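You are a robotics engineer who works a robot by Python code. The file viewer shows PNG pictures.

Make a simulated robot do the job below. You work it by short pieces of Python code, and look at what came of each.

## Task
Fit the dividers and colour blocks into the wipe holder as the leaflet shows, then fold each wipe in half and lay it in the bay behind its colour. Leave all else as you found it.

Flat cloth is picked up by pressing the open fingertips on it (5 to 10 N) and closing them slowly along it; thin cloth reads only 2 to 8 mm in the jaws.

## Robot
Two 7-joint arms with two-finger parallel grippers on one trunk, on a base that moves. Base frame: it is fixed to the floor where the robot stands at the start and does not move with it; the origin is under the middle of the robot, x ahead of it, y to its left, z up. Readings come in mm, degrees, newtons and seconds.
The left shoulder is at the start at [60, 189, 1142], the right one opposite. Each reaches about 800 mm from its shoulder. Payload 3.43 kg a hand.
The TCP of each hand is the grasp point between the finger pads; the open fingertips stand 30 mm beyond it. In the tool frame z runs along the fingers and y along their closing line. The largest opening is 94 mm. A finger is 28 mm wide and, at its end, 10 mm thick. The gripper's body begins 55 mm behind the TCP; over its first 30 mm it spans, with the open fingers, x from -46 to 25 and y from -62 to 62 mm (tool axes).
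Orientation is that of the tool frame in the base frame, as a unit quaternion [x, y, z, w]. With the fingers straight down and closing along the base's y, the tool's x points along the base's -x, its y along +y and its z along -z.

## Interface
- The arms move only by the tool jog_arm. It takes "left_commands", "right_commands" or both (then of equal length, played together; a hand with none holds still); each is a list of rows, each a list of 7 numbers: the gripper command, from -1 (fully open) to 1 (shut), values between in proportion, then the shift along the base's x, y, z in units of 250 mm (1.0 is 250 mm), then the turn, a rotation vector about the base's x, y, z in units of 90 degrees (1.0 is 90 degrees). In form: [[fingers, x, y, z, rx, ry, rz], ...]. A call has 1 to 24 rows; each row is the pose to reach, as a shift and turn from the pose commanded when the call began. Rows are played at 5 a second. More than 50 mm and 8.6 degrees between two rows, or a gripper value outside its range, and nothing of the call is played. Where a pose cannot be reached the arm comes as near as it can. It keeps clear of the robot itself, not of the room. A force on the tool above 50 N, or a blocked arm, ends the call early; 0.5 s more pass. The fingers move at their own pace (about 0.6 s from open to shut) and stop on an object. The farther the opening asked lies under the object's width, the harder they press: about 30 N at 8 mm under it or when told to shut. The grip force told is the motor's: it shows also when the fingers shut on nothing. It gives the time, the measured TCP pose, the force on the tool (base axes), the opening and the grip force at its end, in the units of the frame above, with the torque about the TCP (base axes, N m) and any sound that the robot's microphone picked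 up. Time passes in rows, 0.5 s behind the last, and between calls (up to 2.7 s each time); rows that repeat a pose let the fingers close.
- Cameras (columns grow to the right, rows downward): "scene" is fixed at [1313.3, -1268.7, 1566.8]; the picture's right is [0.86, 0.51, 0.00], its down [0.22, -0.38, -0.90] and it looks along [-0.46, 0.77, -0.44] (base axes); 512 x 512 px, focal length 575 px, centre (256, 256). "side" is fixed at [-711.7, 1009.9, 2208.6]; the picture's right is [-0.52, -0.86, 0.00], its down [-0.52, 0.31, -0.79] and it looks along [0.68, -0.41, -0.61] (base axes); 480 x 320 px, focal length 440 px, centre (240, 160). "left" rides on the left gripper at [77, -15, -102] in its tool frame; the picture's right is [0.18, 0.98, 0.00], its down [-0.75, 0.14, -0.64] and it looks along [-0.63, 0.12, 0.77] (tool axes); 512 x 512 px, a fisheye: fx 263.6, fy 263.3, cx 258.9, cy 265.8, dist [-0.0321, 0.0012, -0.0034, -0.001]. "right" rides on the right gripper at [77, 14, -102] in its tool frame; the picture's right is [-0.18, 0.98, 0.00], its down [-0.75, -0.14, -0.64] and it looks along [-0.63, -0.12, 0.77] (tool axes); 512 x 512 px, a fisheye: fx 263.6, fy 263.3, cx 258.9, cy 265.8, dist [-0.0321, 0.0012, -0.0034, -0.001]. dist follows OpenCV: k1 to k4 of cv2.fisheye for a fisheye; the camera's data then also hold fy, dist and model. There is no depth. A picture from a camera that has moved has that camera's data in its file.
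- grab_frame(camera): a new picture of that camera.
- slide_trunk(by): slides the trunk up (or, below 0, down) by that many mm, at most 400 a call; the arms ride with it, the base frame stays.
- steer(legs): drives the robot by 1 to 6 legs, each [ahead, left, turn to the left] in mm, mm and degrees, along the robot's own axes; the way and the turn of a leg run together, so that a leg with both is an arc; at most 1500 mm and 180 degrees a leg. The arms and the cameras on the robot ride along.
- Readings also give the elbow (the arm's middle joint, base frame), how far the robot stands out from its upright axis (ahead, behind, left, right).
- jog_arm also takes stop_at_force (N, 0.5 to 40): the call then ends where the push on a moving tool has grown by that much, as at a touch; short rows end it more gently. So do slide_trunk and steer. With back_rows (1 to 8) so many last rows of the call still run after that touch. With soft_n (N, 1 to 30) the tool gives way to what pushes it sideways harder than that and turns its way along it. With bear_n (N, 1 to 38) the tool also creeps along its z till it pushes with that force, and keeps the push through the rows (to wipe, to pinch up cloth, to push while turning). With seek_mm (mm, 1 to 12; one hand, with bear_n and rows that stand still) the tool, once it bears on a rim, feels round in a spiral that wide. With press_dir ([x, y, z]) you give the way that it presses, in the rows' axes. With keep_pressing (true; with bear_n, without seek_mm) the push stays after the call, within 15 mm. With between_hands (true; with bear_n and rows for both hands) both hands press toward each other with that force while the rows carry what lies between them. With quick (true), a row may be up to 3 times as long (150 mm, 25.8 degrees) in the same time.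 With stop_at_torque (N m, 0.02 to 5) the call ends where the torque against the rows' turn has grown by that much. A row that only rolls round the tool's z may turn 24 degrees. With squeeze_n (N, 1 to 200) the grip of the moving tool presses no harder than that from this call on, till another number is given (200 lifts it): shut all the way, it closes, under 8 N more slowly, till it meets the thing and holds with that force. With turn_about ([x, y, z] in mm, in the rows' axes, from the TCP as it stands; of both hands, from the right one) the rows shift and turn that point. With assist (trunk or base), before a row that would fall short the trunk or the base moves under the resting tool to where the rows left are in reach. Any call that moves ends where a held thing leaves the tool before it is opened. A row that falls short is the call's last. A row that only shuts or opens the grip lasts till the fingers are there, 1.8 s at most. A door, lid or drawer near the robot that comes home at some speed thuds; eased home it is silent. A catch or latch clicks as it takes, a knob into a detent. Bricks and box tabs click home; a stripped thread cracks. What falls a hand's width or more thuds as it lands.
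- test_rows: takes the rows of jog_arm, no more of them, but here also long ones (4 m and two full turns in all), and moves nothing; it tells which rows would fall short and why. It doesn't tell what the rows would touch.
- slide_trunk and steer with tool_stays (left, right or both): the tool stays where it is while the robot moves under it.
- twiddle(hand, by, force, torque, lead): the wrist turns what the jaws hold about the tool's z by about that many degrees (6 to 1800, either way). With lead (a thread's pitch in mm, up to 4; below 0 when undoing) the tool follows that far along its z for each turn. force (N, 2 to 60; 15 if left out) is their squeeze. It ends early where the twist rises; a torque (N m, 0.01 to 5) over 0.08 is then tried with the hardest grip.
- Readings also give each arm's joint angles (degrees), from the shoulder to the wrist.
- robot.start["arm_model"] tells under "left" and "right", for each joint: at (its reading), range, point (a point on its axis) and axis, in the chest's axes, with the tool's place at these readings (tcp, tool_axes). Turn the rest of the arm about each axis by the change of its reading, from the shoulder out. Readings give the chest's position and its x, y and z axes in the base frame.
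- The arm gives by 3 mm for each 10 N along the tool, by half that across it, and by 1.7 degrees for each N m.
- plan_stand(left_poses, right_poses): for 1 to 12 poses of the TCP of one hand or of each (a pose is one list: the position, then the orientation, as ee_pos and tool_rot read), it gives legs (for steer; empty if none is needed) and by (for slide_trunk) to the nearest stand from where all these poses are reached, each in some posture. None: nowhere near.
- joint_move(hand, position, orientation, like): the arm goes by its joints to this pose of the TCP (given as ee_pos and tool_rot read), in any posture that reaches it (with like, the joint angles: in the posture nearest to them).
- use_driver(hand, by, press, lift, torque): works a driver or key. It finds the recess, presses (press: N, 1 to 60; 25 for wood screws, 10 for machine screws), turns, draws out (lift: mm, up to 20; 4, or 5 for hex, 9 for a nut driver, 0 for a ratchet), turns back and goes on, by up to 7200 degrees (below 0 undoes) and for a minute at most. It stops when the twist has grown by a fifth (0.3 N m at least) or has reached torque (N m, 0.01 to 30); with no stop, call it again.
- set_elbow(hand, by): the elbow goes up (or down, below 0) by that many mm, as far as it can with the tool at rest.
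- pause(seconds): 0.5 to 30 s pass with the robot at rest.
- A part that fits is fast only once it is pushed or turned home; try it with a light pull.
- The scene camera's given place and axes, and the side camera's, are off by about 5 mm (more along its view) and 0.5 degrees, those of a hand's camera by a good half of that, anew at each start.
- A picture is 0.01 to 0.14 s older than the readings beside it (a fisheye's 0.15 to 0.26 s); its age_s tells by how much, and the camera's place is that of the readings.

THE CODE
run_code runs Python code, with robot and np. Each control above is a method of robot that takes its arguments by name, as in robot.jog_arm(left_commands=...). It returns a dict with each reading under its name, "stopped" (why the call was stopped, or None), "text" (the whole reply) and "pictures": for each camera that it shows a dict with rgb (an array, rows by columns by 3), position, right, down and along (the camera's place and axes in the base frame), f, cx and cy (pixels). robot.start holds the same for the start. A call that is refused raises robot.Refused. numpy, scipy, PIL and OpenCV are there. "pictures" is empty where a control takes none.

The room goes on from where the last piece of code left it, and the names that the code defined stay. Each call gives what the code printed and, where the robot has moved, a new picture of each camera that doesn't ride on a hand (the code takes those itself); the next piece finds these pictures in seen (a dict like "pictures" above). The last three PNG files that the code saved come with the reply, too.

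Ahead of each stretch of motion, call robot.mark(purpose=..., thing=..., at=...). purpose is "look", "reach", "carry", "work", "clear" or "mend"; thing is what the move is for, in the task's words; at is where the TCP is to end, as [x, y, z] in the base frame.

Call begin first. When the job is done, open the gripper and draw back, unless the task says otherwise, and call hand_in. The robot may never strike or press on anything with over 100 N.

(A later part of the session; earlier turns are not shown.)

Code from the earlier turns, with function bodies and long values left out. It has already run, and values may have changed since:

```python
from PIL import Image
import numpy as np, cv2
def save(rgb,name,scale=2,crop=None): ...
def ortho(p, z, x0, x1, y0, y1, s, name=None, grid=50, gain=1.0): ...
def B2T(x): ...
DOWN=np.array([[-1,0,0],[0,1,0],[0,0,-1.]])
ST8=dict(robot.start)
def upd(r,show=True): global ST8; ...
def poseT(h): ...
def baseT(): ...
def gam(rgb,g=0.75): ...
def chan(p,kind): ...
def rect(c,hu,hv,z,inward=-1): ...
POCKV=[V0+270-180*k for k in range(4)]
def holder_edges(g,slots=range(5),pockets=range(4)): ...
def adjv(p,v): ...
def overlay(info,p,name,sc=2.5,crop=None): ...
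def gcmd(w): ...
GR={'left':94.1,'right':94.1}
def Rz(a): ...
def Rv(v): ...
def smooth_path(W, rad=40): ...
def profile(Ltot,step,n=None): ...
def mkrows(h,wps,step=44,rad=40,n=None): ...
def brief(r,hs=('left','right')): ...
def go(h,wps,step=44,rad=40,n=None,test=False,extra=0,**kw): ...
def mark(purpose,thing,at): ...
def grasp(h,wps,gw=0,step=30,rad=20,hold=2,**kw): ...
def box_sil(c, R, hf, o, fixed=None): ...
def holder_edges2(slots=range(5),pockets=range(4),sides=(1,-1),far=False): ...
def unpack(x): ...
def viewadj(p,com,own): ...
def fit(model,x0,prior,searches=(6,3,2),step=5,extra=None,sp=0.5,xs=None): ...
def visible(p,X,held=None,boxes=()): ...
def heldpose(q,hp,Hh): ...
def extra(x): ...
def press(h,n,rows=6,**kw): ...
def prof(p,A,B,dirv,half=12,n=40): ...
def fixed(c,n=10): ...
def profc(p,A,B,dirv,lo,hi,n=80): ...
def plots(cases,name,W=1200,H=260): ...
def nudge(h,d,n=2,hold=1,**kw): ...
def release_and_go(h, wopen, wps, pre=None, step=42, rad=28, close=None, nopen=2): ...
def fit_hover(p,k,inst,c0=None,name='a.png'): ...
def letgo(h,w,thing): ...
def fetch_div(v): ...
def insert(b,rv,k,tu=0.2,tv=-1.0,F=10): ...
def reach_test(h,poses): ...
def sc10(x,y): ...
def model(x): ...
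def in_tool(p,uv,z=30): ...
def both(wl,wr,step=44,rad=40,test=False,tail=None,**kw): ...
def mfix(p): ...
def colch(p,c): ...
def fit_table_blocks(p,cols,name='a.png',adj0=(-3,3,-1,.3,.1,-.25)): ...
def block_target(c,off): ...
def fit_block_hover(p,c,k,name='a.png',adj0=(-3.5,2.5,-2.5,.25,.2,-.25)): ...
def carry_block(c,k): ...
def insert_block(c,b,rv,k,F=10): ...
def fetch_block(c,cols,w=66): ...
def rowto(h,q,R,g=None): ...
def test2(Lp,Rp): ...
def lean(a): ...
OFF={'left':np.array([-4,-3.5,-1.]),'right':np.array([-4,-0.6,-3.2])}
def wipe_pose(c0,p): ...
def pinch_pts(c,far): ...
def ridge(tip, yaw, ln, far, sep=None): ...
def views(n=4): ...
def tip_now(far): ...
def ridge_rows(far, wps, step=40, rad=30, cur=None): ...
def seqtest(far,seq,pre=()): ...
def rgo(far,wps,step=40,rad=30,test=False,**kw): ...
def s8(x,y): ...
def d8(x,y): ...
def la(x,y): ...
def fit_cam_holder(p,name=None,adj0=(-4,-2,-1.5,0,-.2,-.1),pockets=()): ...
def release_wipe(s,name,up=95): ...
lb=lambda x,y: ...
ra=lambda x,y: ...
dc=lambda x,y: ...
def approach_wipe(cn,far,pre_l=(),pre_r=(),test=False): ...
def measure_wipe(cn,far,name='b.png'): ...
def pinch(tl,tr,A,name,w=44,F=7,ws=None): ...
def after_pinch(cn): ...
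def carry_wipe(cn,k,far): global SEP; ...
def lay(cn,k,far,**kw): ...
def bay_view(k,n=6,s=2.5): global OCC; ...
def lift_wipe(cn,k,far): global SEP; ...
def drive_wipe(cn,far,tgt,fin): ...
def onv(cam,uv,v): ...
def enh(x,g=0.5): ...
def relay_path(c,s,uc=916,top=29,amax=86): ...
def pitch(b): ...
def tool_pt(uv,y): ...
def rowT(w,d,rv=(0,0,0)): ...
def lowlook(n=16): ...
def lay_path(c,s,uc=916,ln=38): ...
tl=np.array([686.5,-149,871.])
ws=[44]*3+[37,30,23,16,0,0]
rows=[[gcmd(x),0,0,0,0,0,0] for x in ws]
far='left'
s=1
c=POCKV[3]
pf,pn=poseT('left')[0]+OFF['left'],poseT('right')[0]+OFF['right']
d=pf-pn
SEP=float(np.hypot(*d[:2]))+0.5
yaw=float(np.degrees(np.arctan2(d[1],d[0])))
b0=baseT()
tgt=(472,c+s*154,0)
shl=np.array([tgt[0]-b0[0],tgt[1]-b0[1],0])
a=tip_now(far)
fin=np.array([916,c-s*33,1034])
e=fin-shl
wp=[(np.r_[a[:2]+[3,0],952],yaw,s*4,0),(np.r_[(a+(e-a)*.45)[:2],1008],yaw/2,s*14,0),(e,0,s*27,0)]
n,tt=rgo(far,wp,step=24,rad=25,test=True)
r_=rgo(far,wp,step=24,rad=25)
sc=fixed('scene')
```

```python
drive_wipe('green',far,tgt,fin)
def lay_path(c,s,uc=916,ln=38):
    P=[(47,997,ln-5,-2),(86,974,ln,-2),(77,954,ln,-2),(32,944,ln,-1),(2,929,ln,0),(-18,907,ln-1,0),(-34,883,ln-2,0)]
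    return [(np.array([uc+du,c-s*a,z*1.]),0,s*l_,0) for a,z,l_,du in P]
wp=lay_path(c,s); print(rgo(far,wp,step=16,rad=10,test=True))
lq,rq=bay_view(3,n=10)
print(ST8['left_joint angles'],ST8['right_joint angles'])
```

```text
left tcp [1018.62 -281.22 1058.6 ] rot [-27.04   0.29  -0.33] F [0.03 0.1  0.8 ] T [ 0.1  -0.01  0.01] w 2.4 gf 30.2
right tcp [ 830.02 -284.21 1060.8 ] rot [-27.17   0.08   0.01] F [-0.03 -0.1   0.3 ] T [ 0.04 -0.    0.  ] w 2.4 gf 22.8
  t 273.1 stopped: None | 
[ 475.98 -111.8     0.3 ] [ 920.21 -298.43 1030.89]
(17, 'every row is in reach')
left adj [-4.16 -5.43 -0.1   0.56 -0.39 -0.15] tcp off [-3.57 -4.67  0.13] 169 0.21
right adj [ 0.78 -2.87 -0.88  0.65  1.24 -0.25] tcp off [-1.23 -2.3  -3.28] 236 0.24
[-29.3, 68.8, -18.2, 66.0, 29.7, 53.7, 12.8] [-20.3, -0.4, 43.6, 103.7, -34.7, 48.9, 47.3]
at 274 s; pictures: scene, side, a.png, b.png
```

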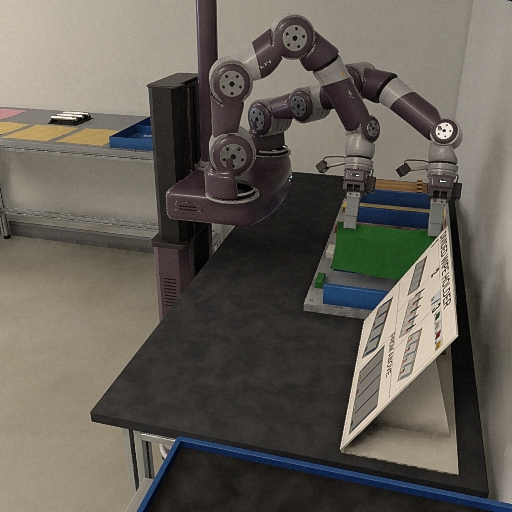

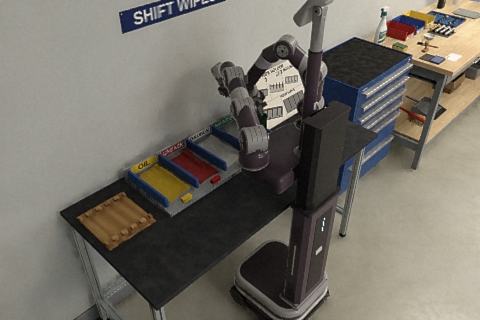

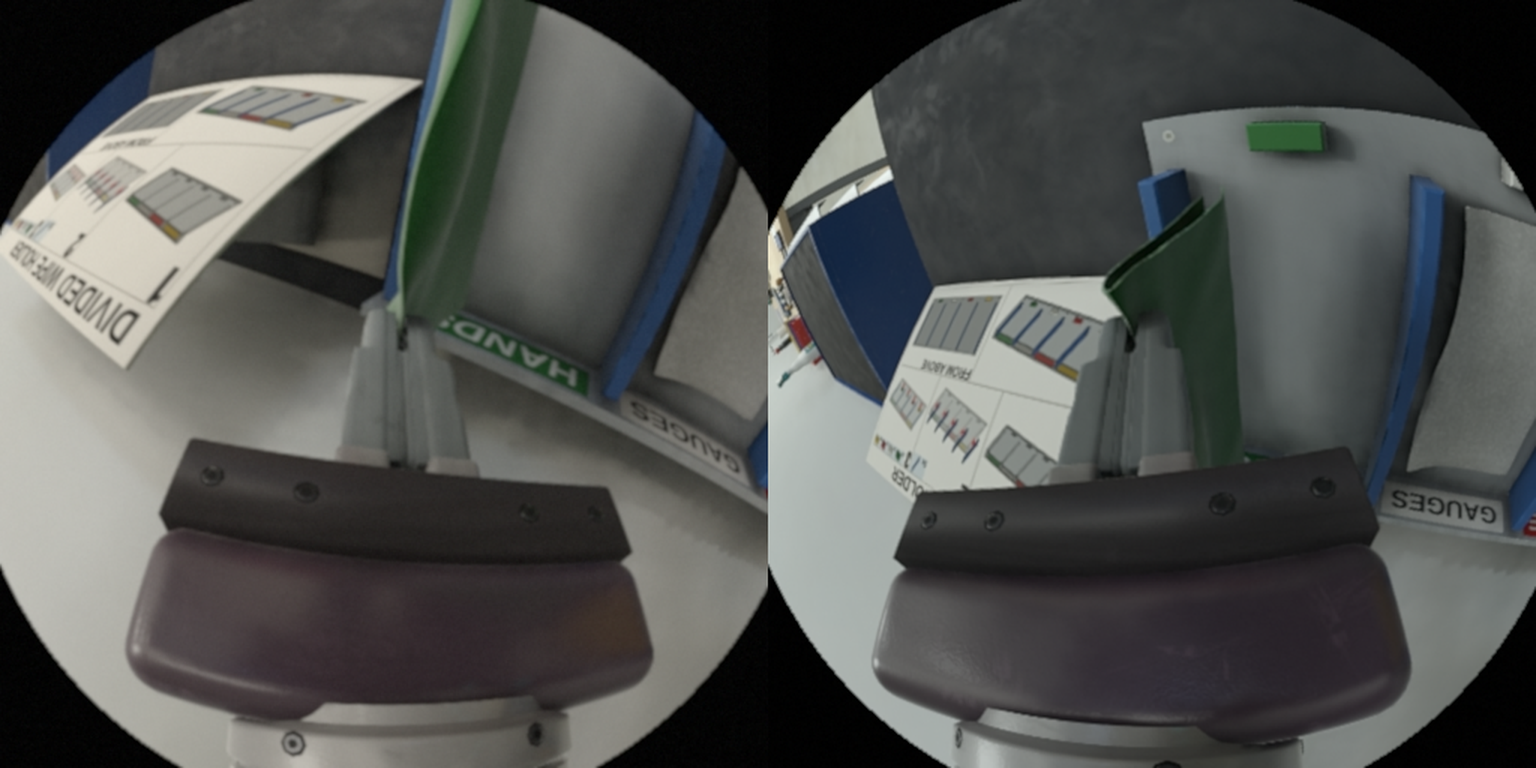

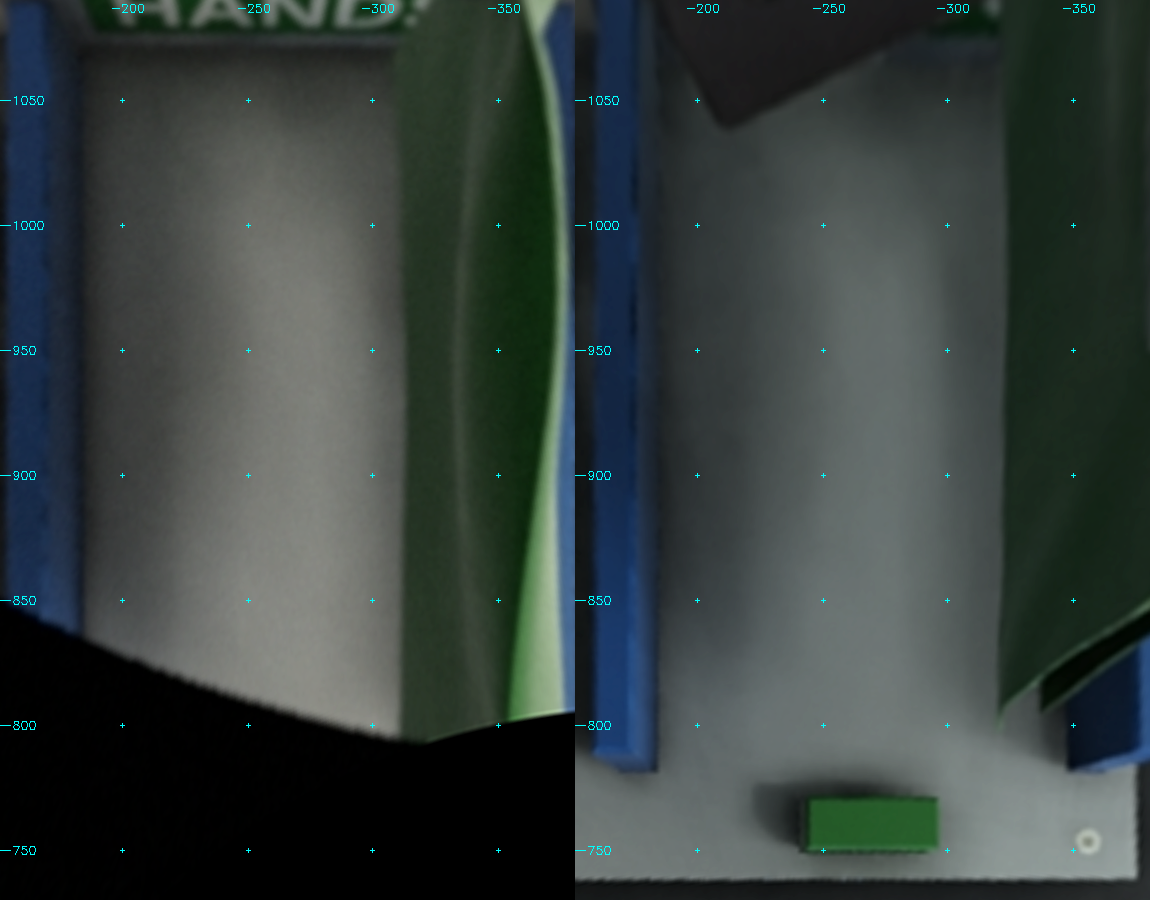

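```python
mark('carry','green wipe',ridge(*wp[-1][:3],far)[far][0]); r_=rgo(far,wp,step=16,rad=10)
lq,rq=bay_view(3,n=10)
l,r=views(10)
save(enh(l['rgb']),'c.png',4,crop=(100,60,340,300))
```

```text
left tcp [1013.53 -210.6   908.2 ] rot [-36.09  -0.18  -0.02] F [-0.44 -0.09  1.1 ] T [ 0.13 -0.    0.  ] w 2.4 gf 29.9
right tcp [ 824.87 -214.19  910.9 ] rot [-36.25  -0.4    0.23] F [ 0.17 -0.15 -0.1 ] T [-0.   -0.01  0.02] w 2.4 gf 22.3
  t 278.2 stopped: None | left joints allow a turn about the tool's z of: [150.0, -200.0] | right joints allow a turn about the tool's z of: [100.0, -250.0]
left adj [-4.44 -1.82  2.47  0.61 -0.55 -0.04] tcp off [-3.58 -0.89  2.74] 122 0.12
right adj [-3.86  1.56 -0.78  0.4   0.53 -0.26] tcp off [-4.83  1.67 -2.02] 159 0.16
at 278 s; pictures: scene, side, b.png, a.png, c.png
```

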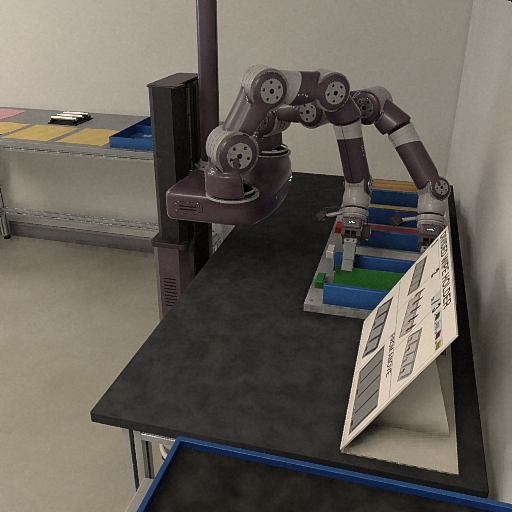

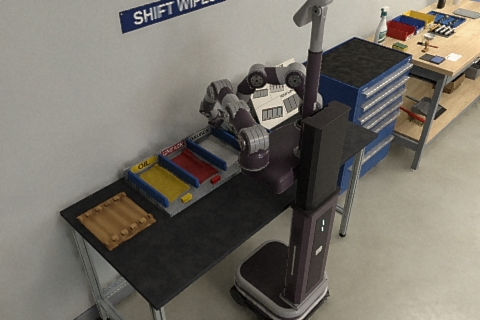

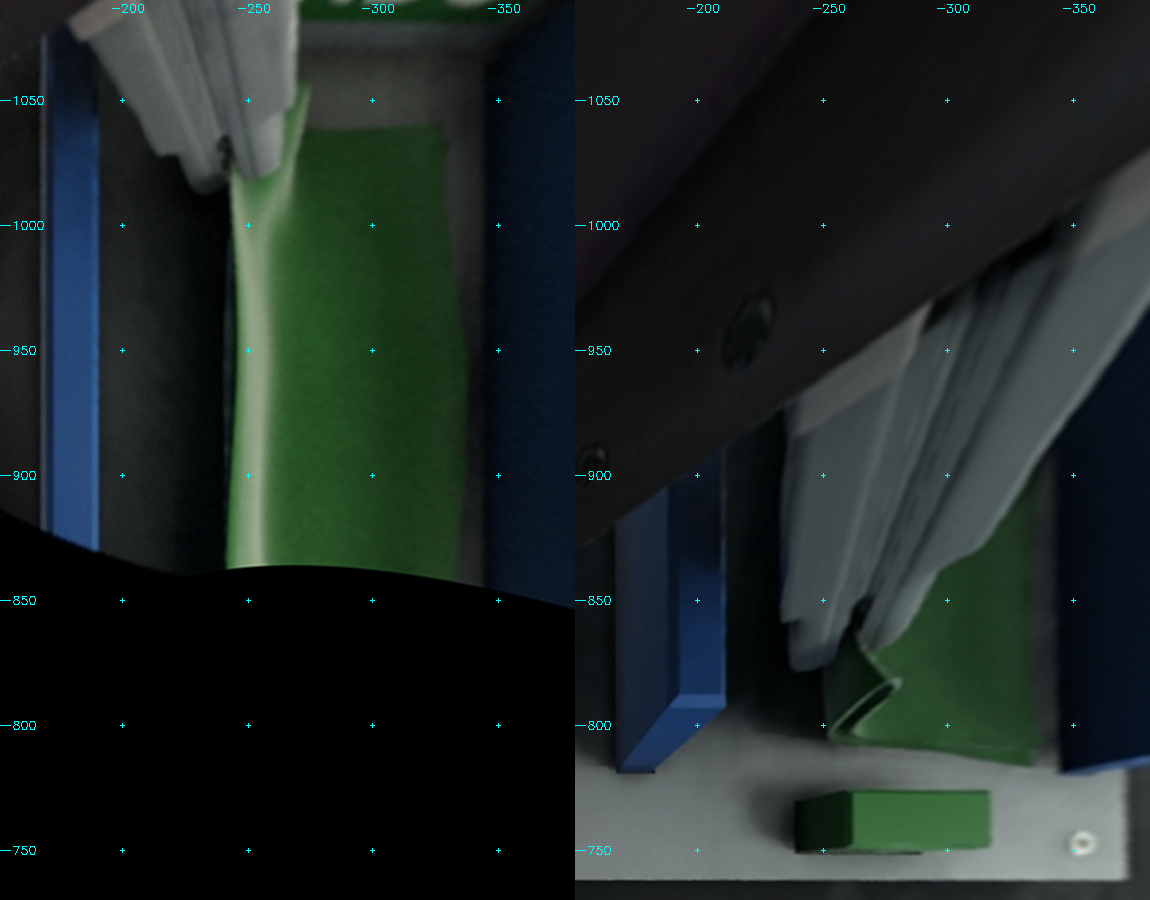

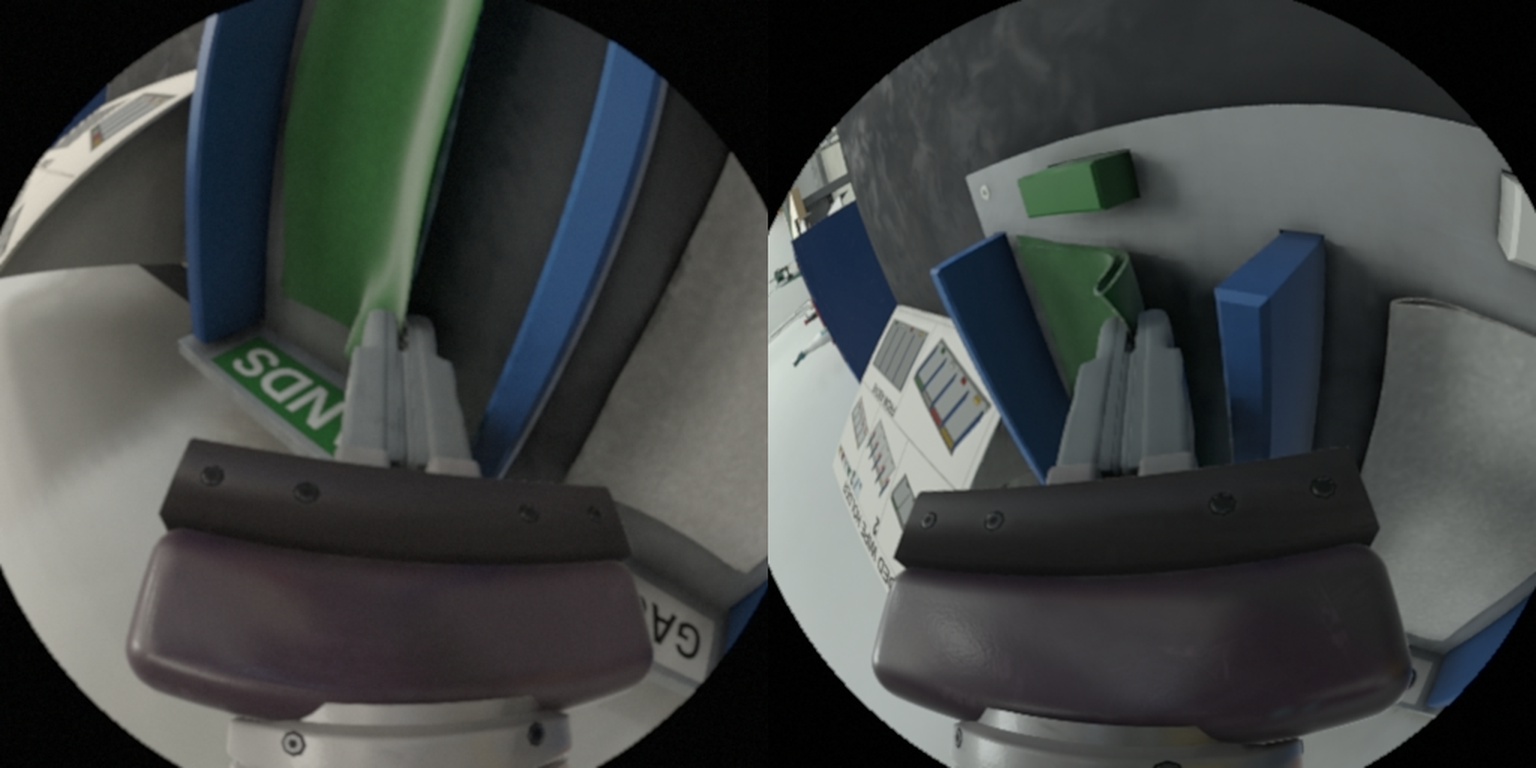

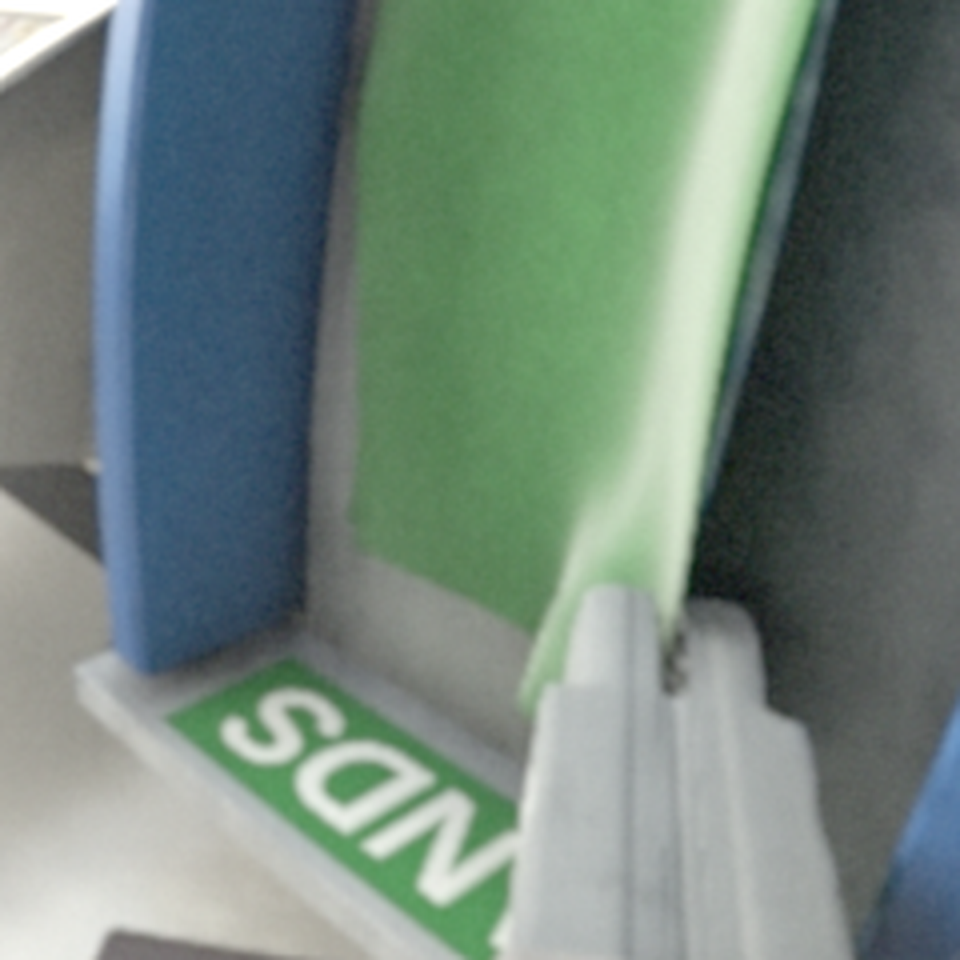

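```python
release_wipe(+1,'green wipe',up=85)
lq,rq=bay_view(3,n=10)
l,r=views(10)
```

```text
left tcp [1011.86 -164.29  981.2 ] rot [-36.24  -0.28   0.23] F [ 0.04 -0.22  1.2 ] T [ 0.14 -0.02  0.01] w 25.9 gf 0.0
right tcp [ 824.63 -167.95  983.3 ] rot [-36.07   0.16   0.23] F [-0.12 -0.07  0.1 ] T [-0.01 -0.01  0.01] w 26.2 gf 0.0
  t 280.2 stopped: None | left joints allow a turn about the tool's z of: [140.0, -200.0] | right joints allow a turn about the tool's z of: [100.0, -240.0]
left adj [-2.82  0.27 -0.57 -0.41 -0.53 -0.11] tcp off [-2.06 -0.53  0.49] 146 0.18
right adj [-1.1   2.04 -1.55 -0.28  1.01 -0.15] tcp off [-2.51  1.51 -2.54] 185 0.19
at 280 s; pictures: scene, side, b.png, a.png
```

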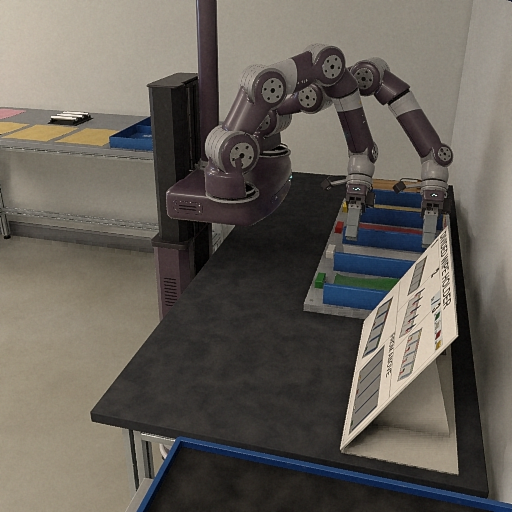

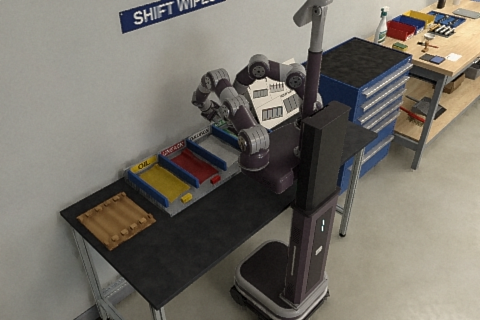

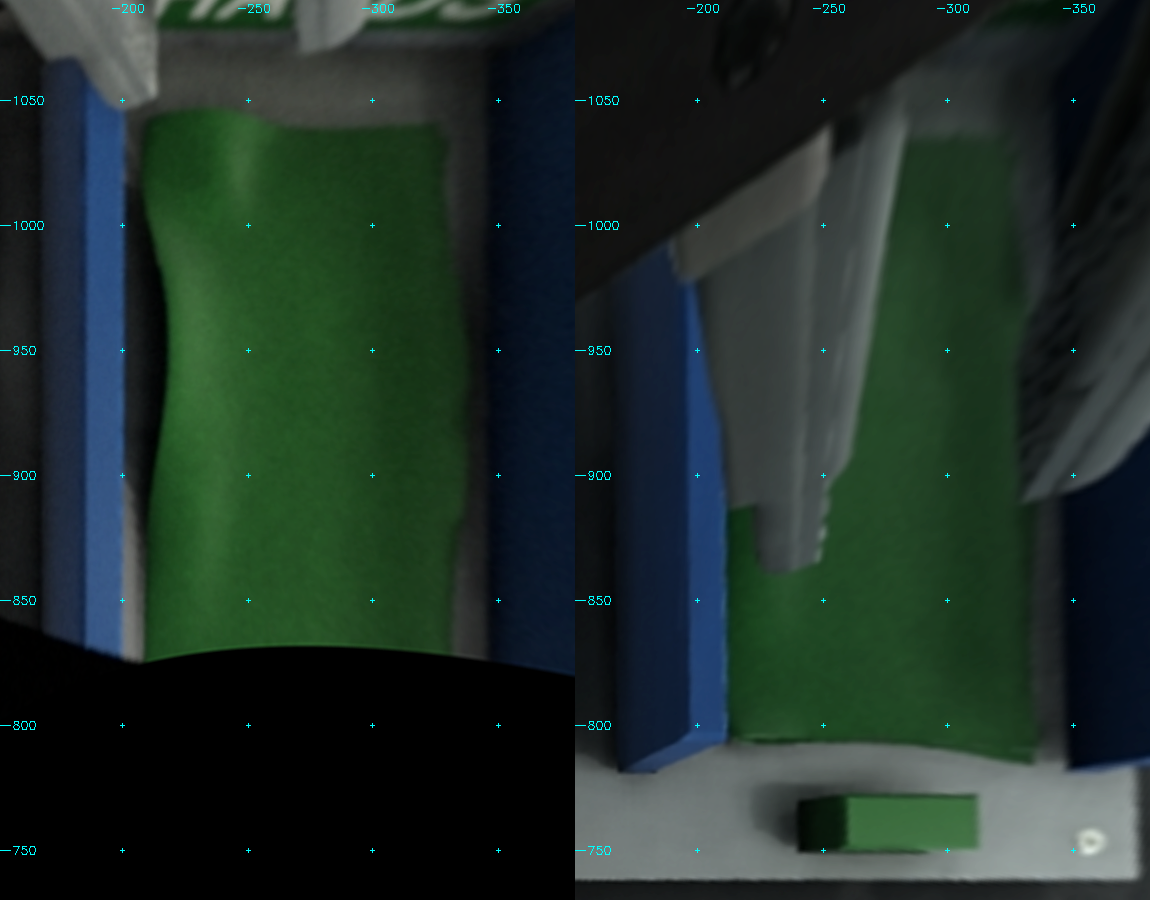

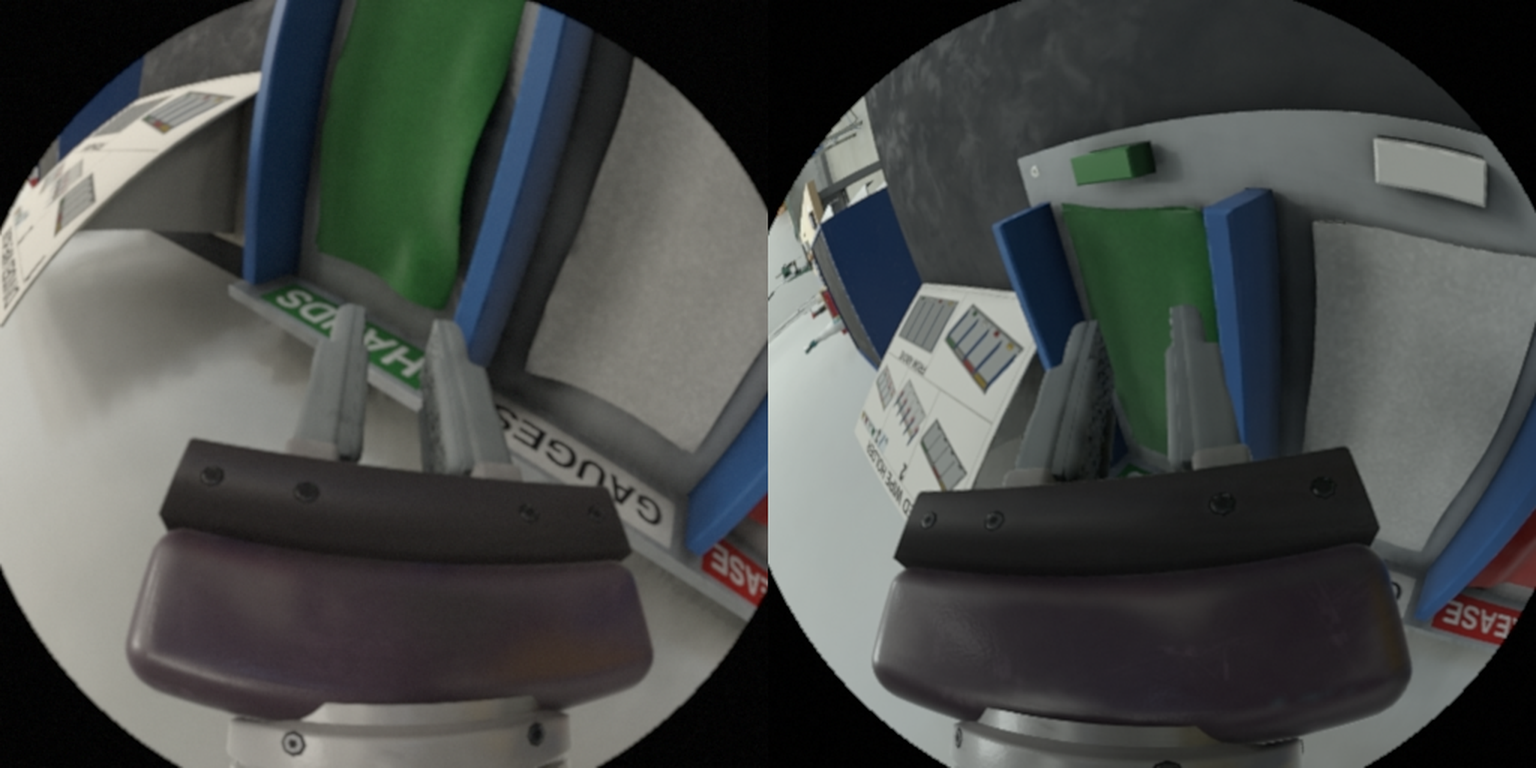

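```python
wl=[(np.array([985,-30,1030.]),lean(22),60),(np.array([900,185,1065.]),DOWN,90)]
wr=[(np.array([830,-170,1030.]),lean(22),60),(np.array([900,-200,1065.]),DOWN,90)]
n,tt=both(wl,wr,step=40,rad=60,test=True); print(n,tt); assert tt.startswith('every') and n<18
mark('clear','green wipe',wl[-1][0]); both(wl,wr,step=40,rad=60)
l,r=views(20)
OCC=[([785,c-75,850],[1060,c+75,872]) for c in POCKV]
lq,ol=fit_cam_holder(l,None,(-3,-3,-1,-.3,-.6,-.2)); rq,orr=fit_cam_holder(r,None,(-3,-2,-3,0,.1,-.3))
Image.fromarray(np.hstack([ortho(lq,856,730,1090,-10,390,2.2,None,50,1.4),ortho(rq,856,730,1090,-390,10,2.2,None,50,1.4)])).save('b.png')
```

```text
11 every row is in reach
left tcp [ 900.56  185.75 1064.7 ] rot [ 0.13  0.1  -0.41] F [0.22 0.04 0.4 ] T [0.01 0.03 0.01] w 90.6 gf 0.0
right tcp [ 900.2  -199.28 1065.4 ] rot [-0.01 -0.11  0.06] F [ 0.26 -0.17 -0.2 ] T [0.01 0.04 0.  ] w 88.5 gf 0.2
  t 283.1 stopped: None | left joints allow a turn about the tool's z of: [150.0, -180.0] | right joints allow a turn about the tool's z of: [150.0, -180.0]
left adj [-1.1  -0.9   0.18 -0.18 -0.4  -0.13] tcp off [-0.35 -1.4   0.68] 479 0.2
right adj [-4.06 -0.12 -2.87 -0.09  0.29 -0.26] tcp off [-4.65 -0.64 -3.22] 448 0.17
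at 283 s; pictures: scene, side, a.png, b.png
```

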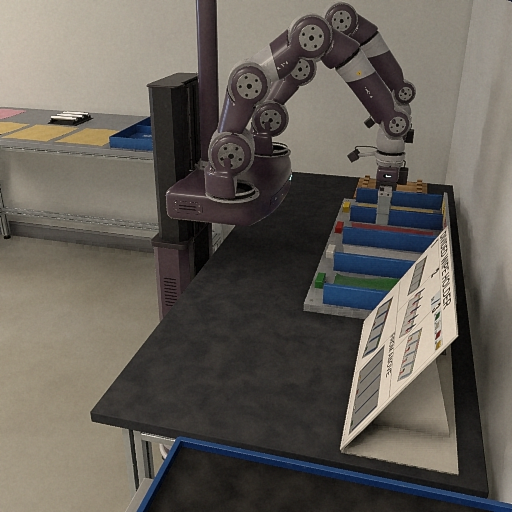

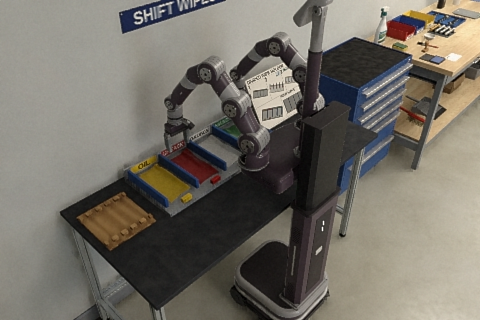

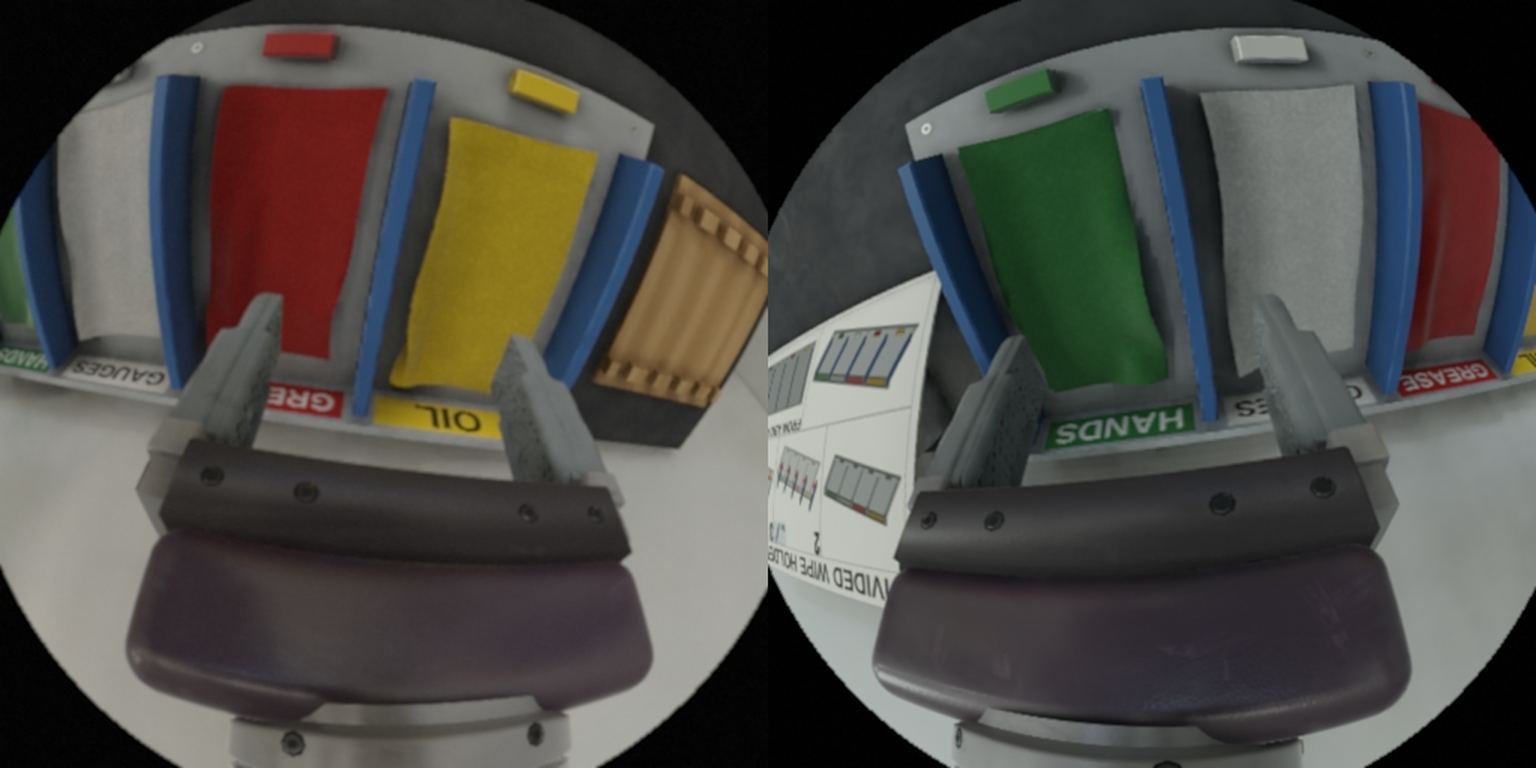

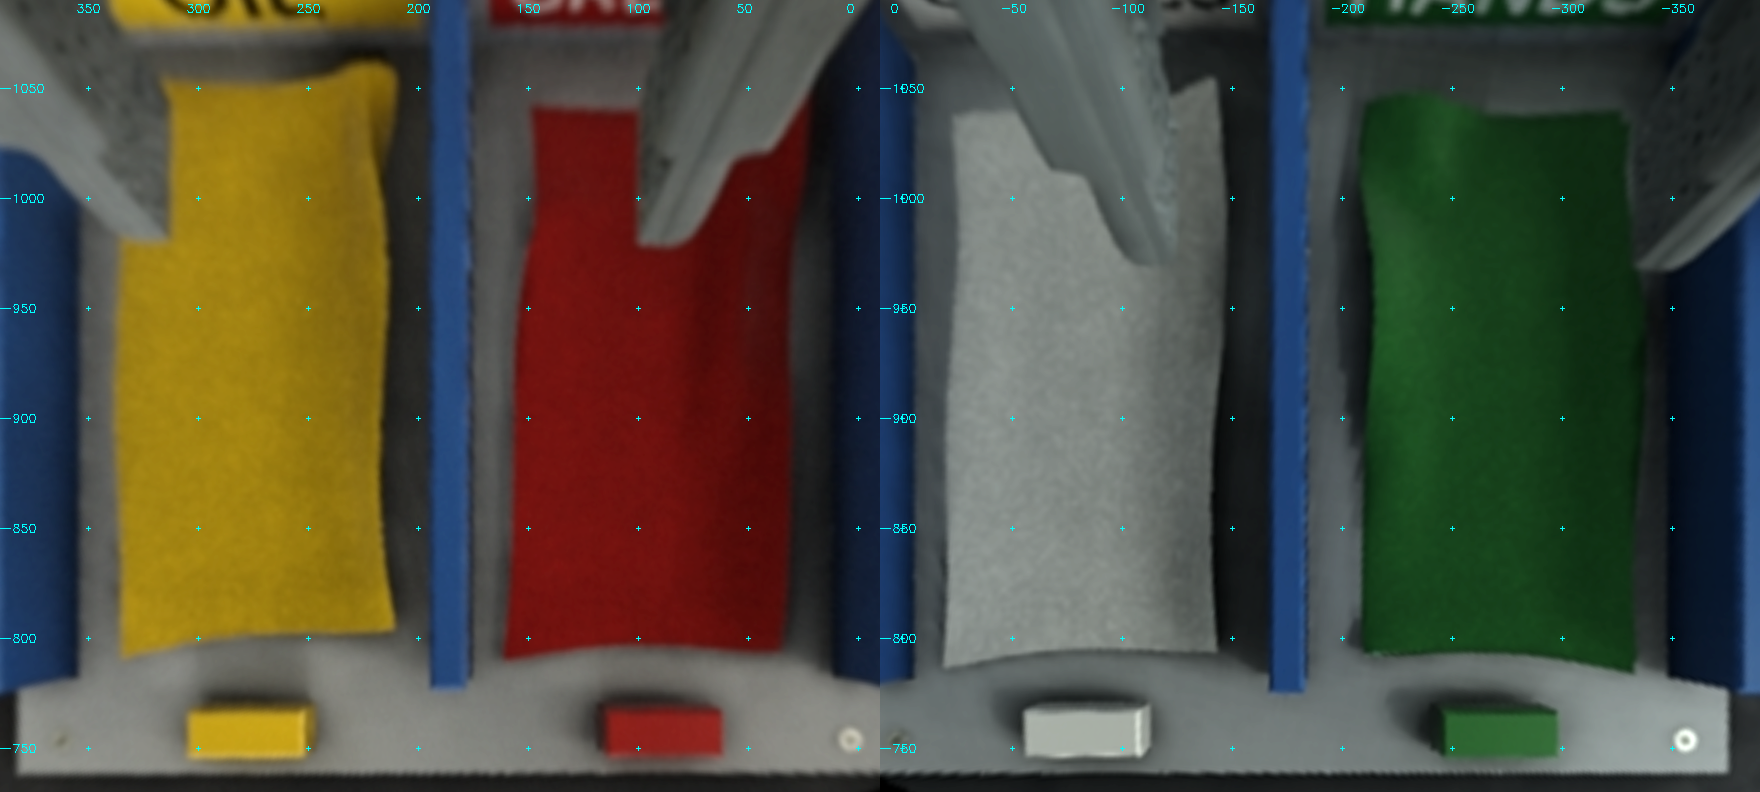

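```python
b0=baseT(); mark('clear','wipe holder',poseT('left')[0]-[280,0,0])
r_=upd(robot.steer(legs=[[-280,0,0]]),False); brief(r_); print(baseT())
sd=fixed('side',20); sc=fixed('scene',20)
save(gam(sd['rgb']),'c.png',6,crop=(60,50,320,270)); save(gam(sc['rgb']),'d.png',4,crop=(270,150,490,480))
l,r=views(10)
```

```text
left tcp [ 614.52  185.78 1066.  ] rot [ 0.11 -0.01  0.06] F [0.15 0.17 0.4 ] T [-0.    0.02  0.01] w 90.6 gf 0.1
right tcp [ 616.4 -198.6 1065.7] rot [-0.03 -0.23  0.4 ] F [ 0.26 -0.59 -0.2 ] T [0.08 0.05 0.  ] w 88.5 gf 0.0
  t 285.5 stopped: None | 
[ 196.9  -112.08    1.1 ]
at 286 s; pictures: scene, side, c.png, d.png, a.png
```

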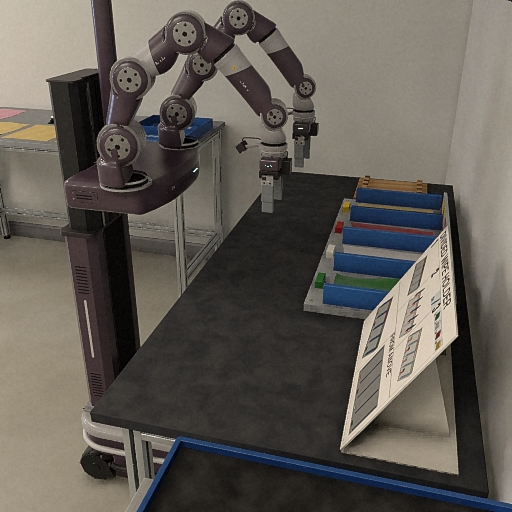

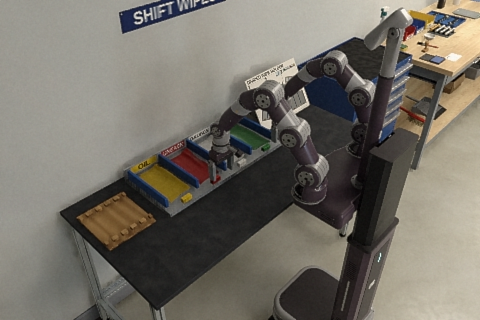

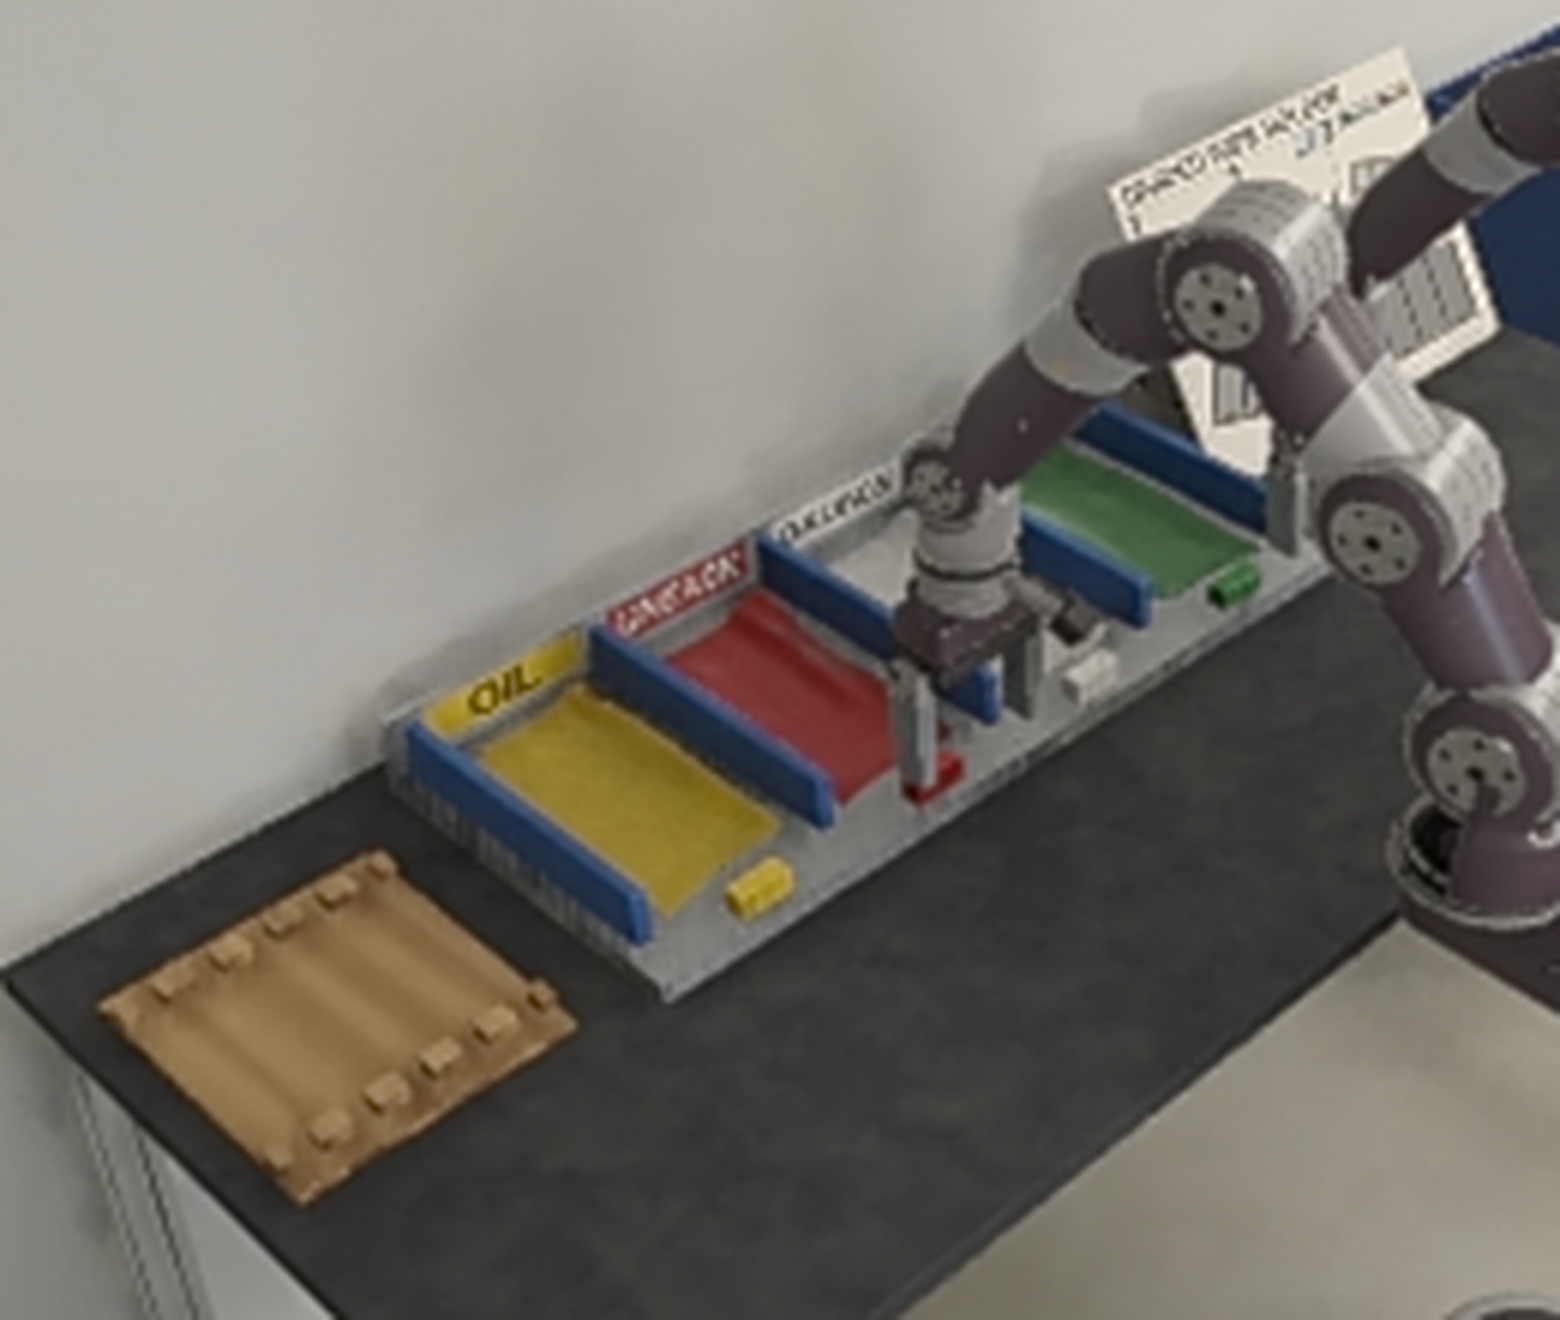

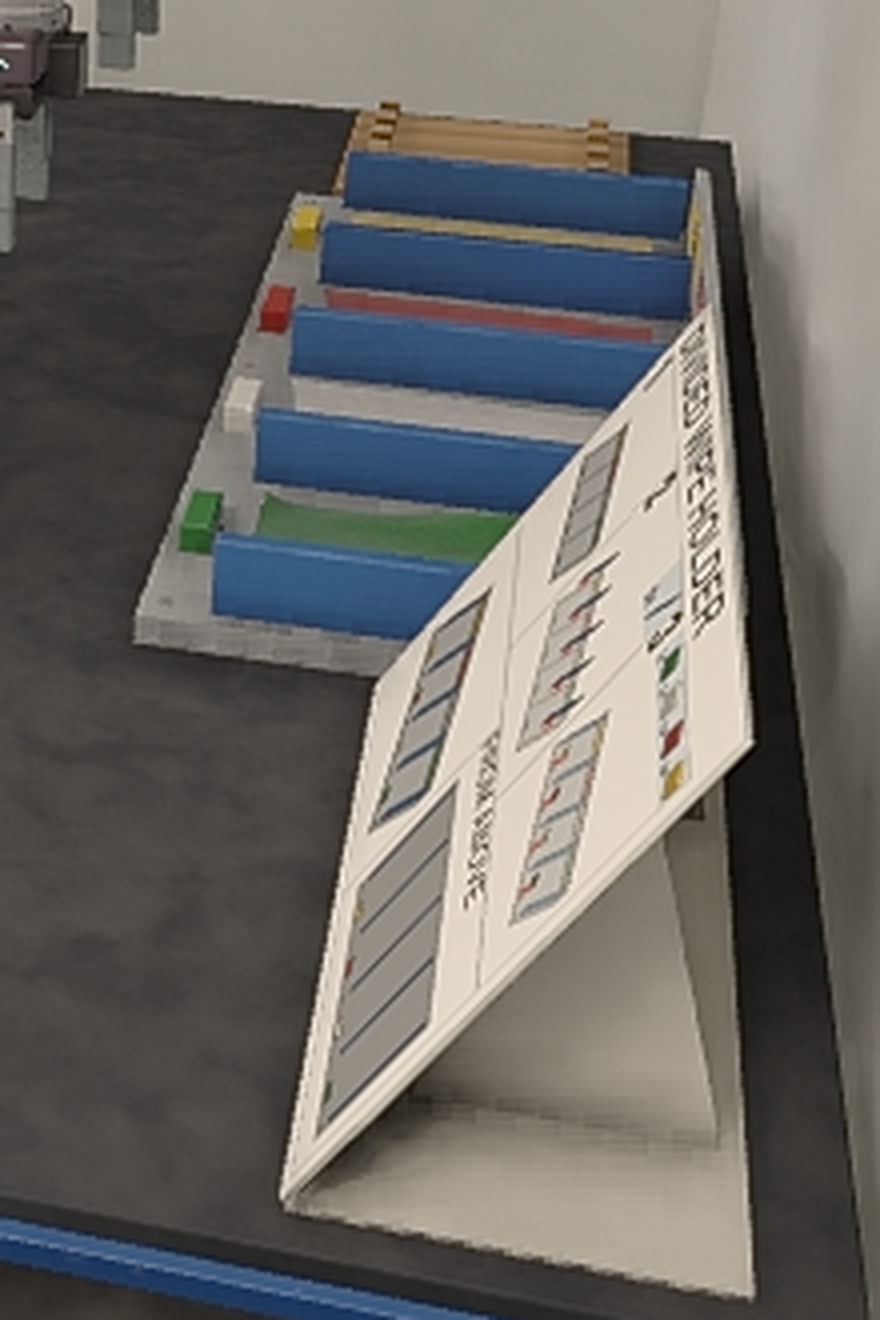

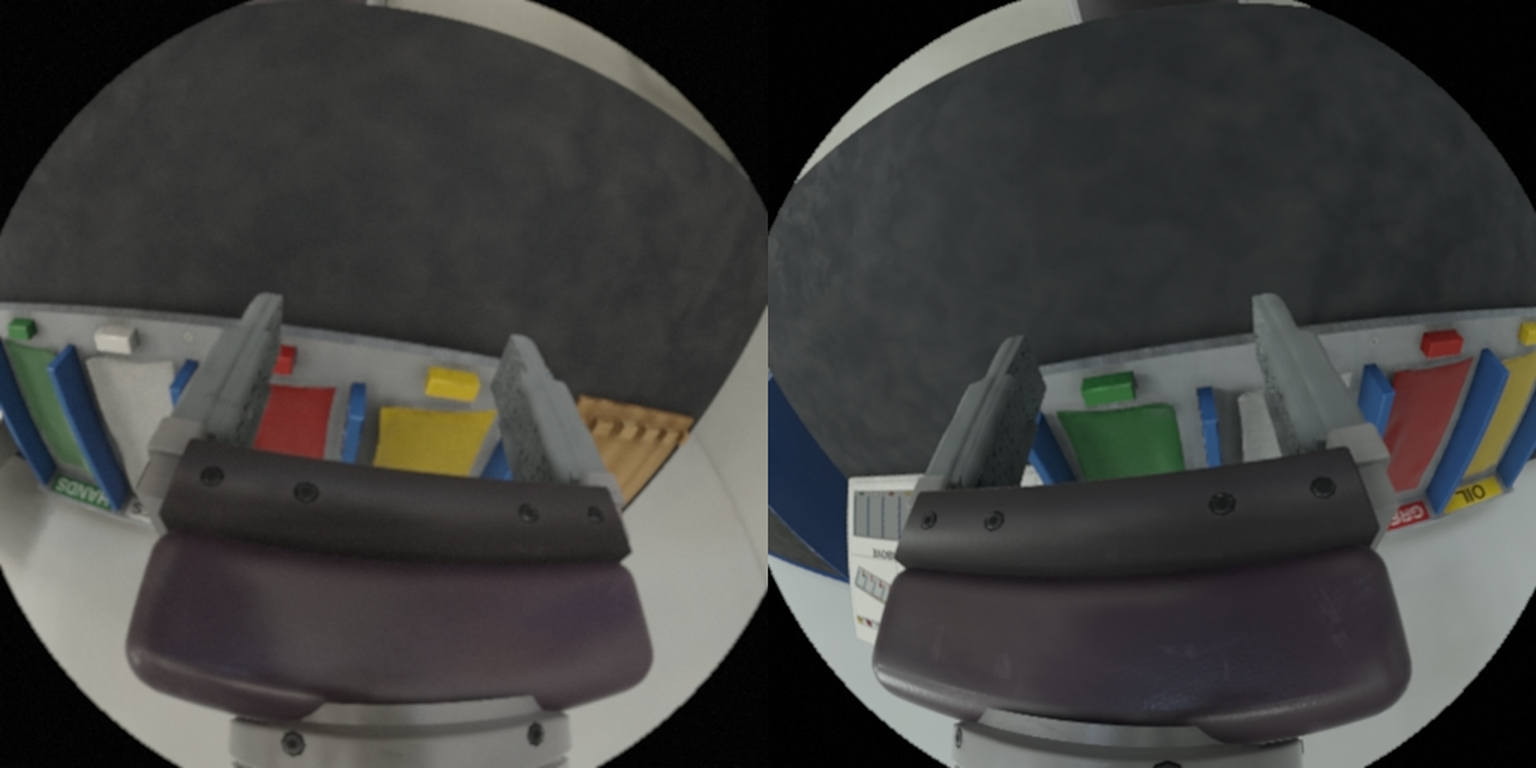

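Request:
hand_in()

```text
Handed in.
```

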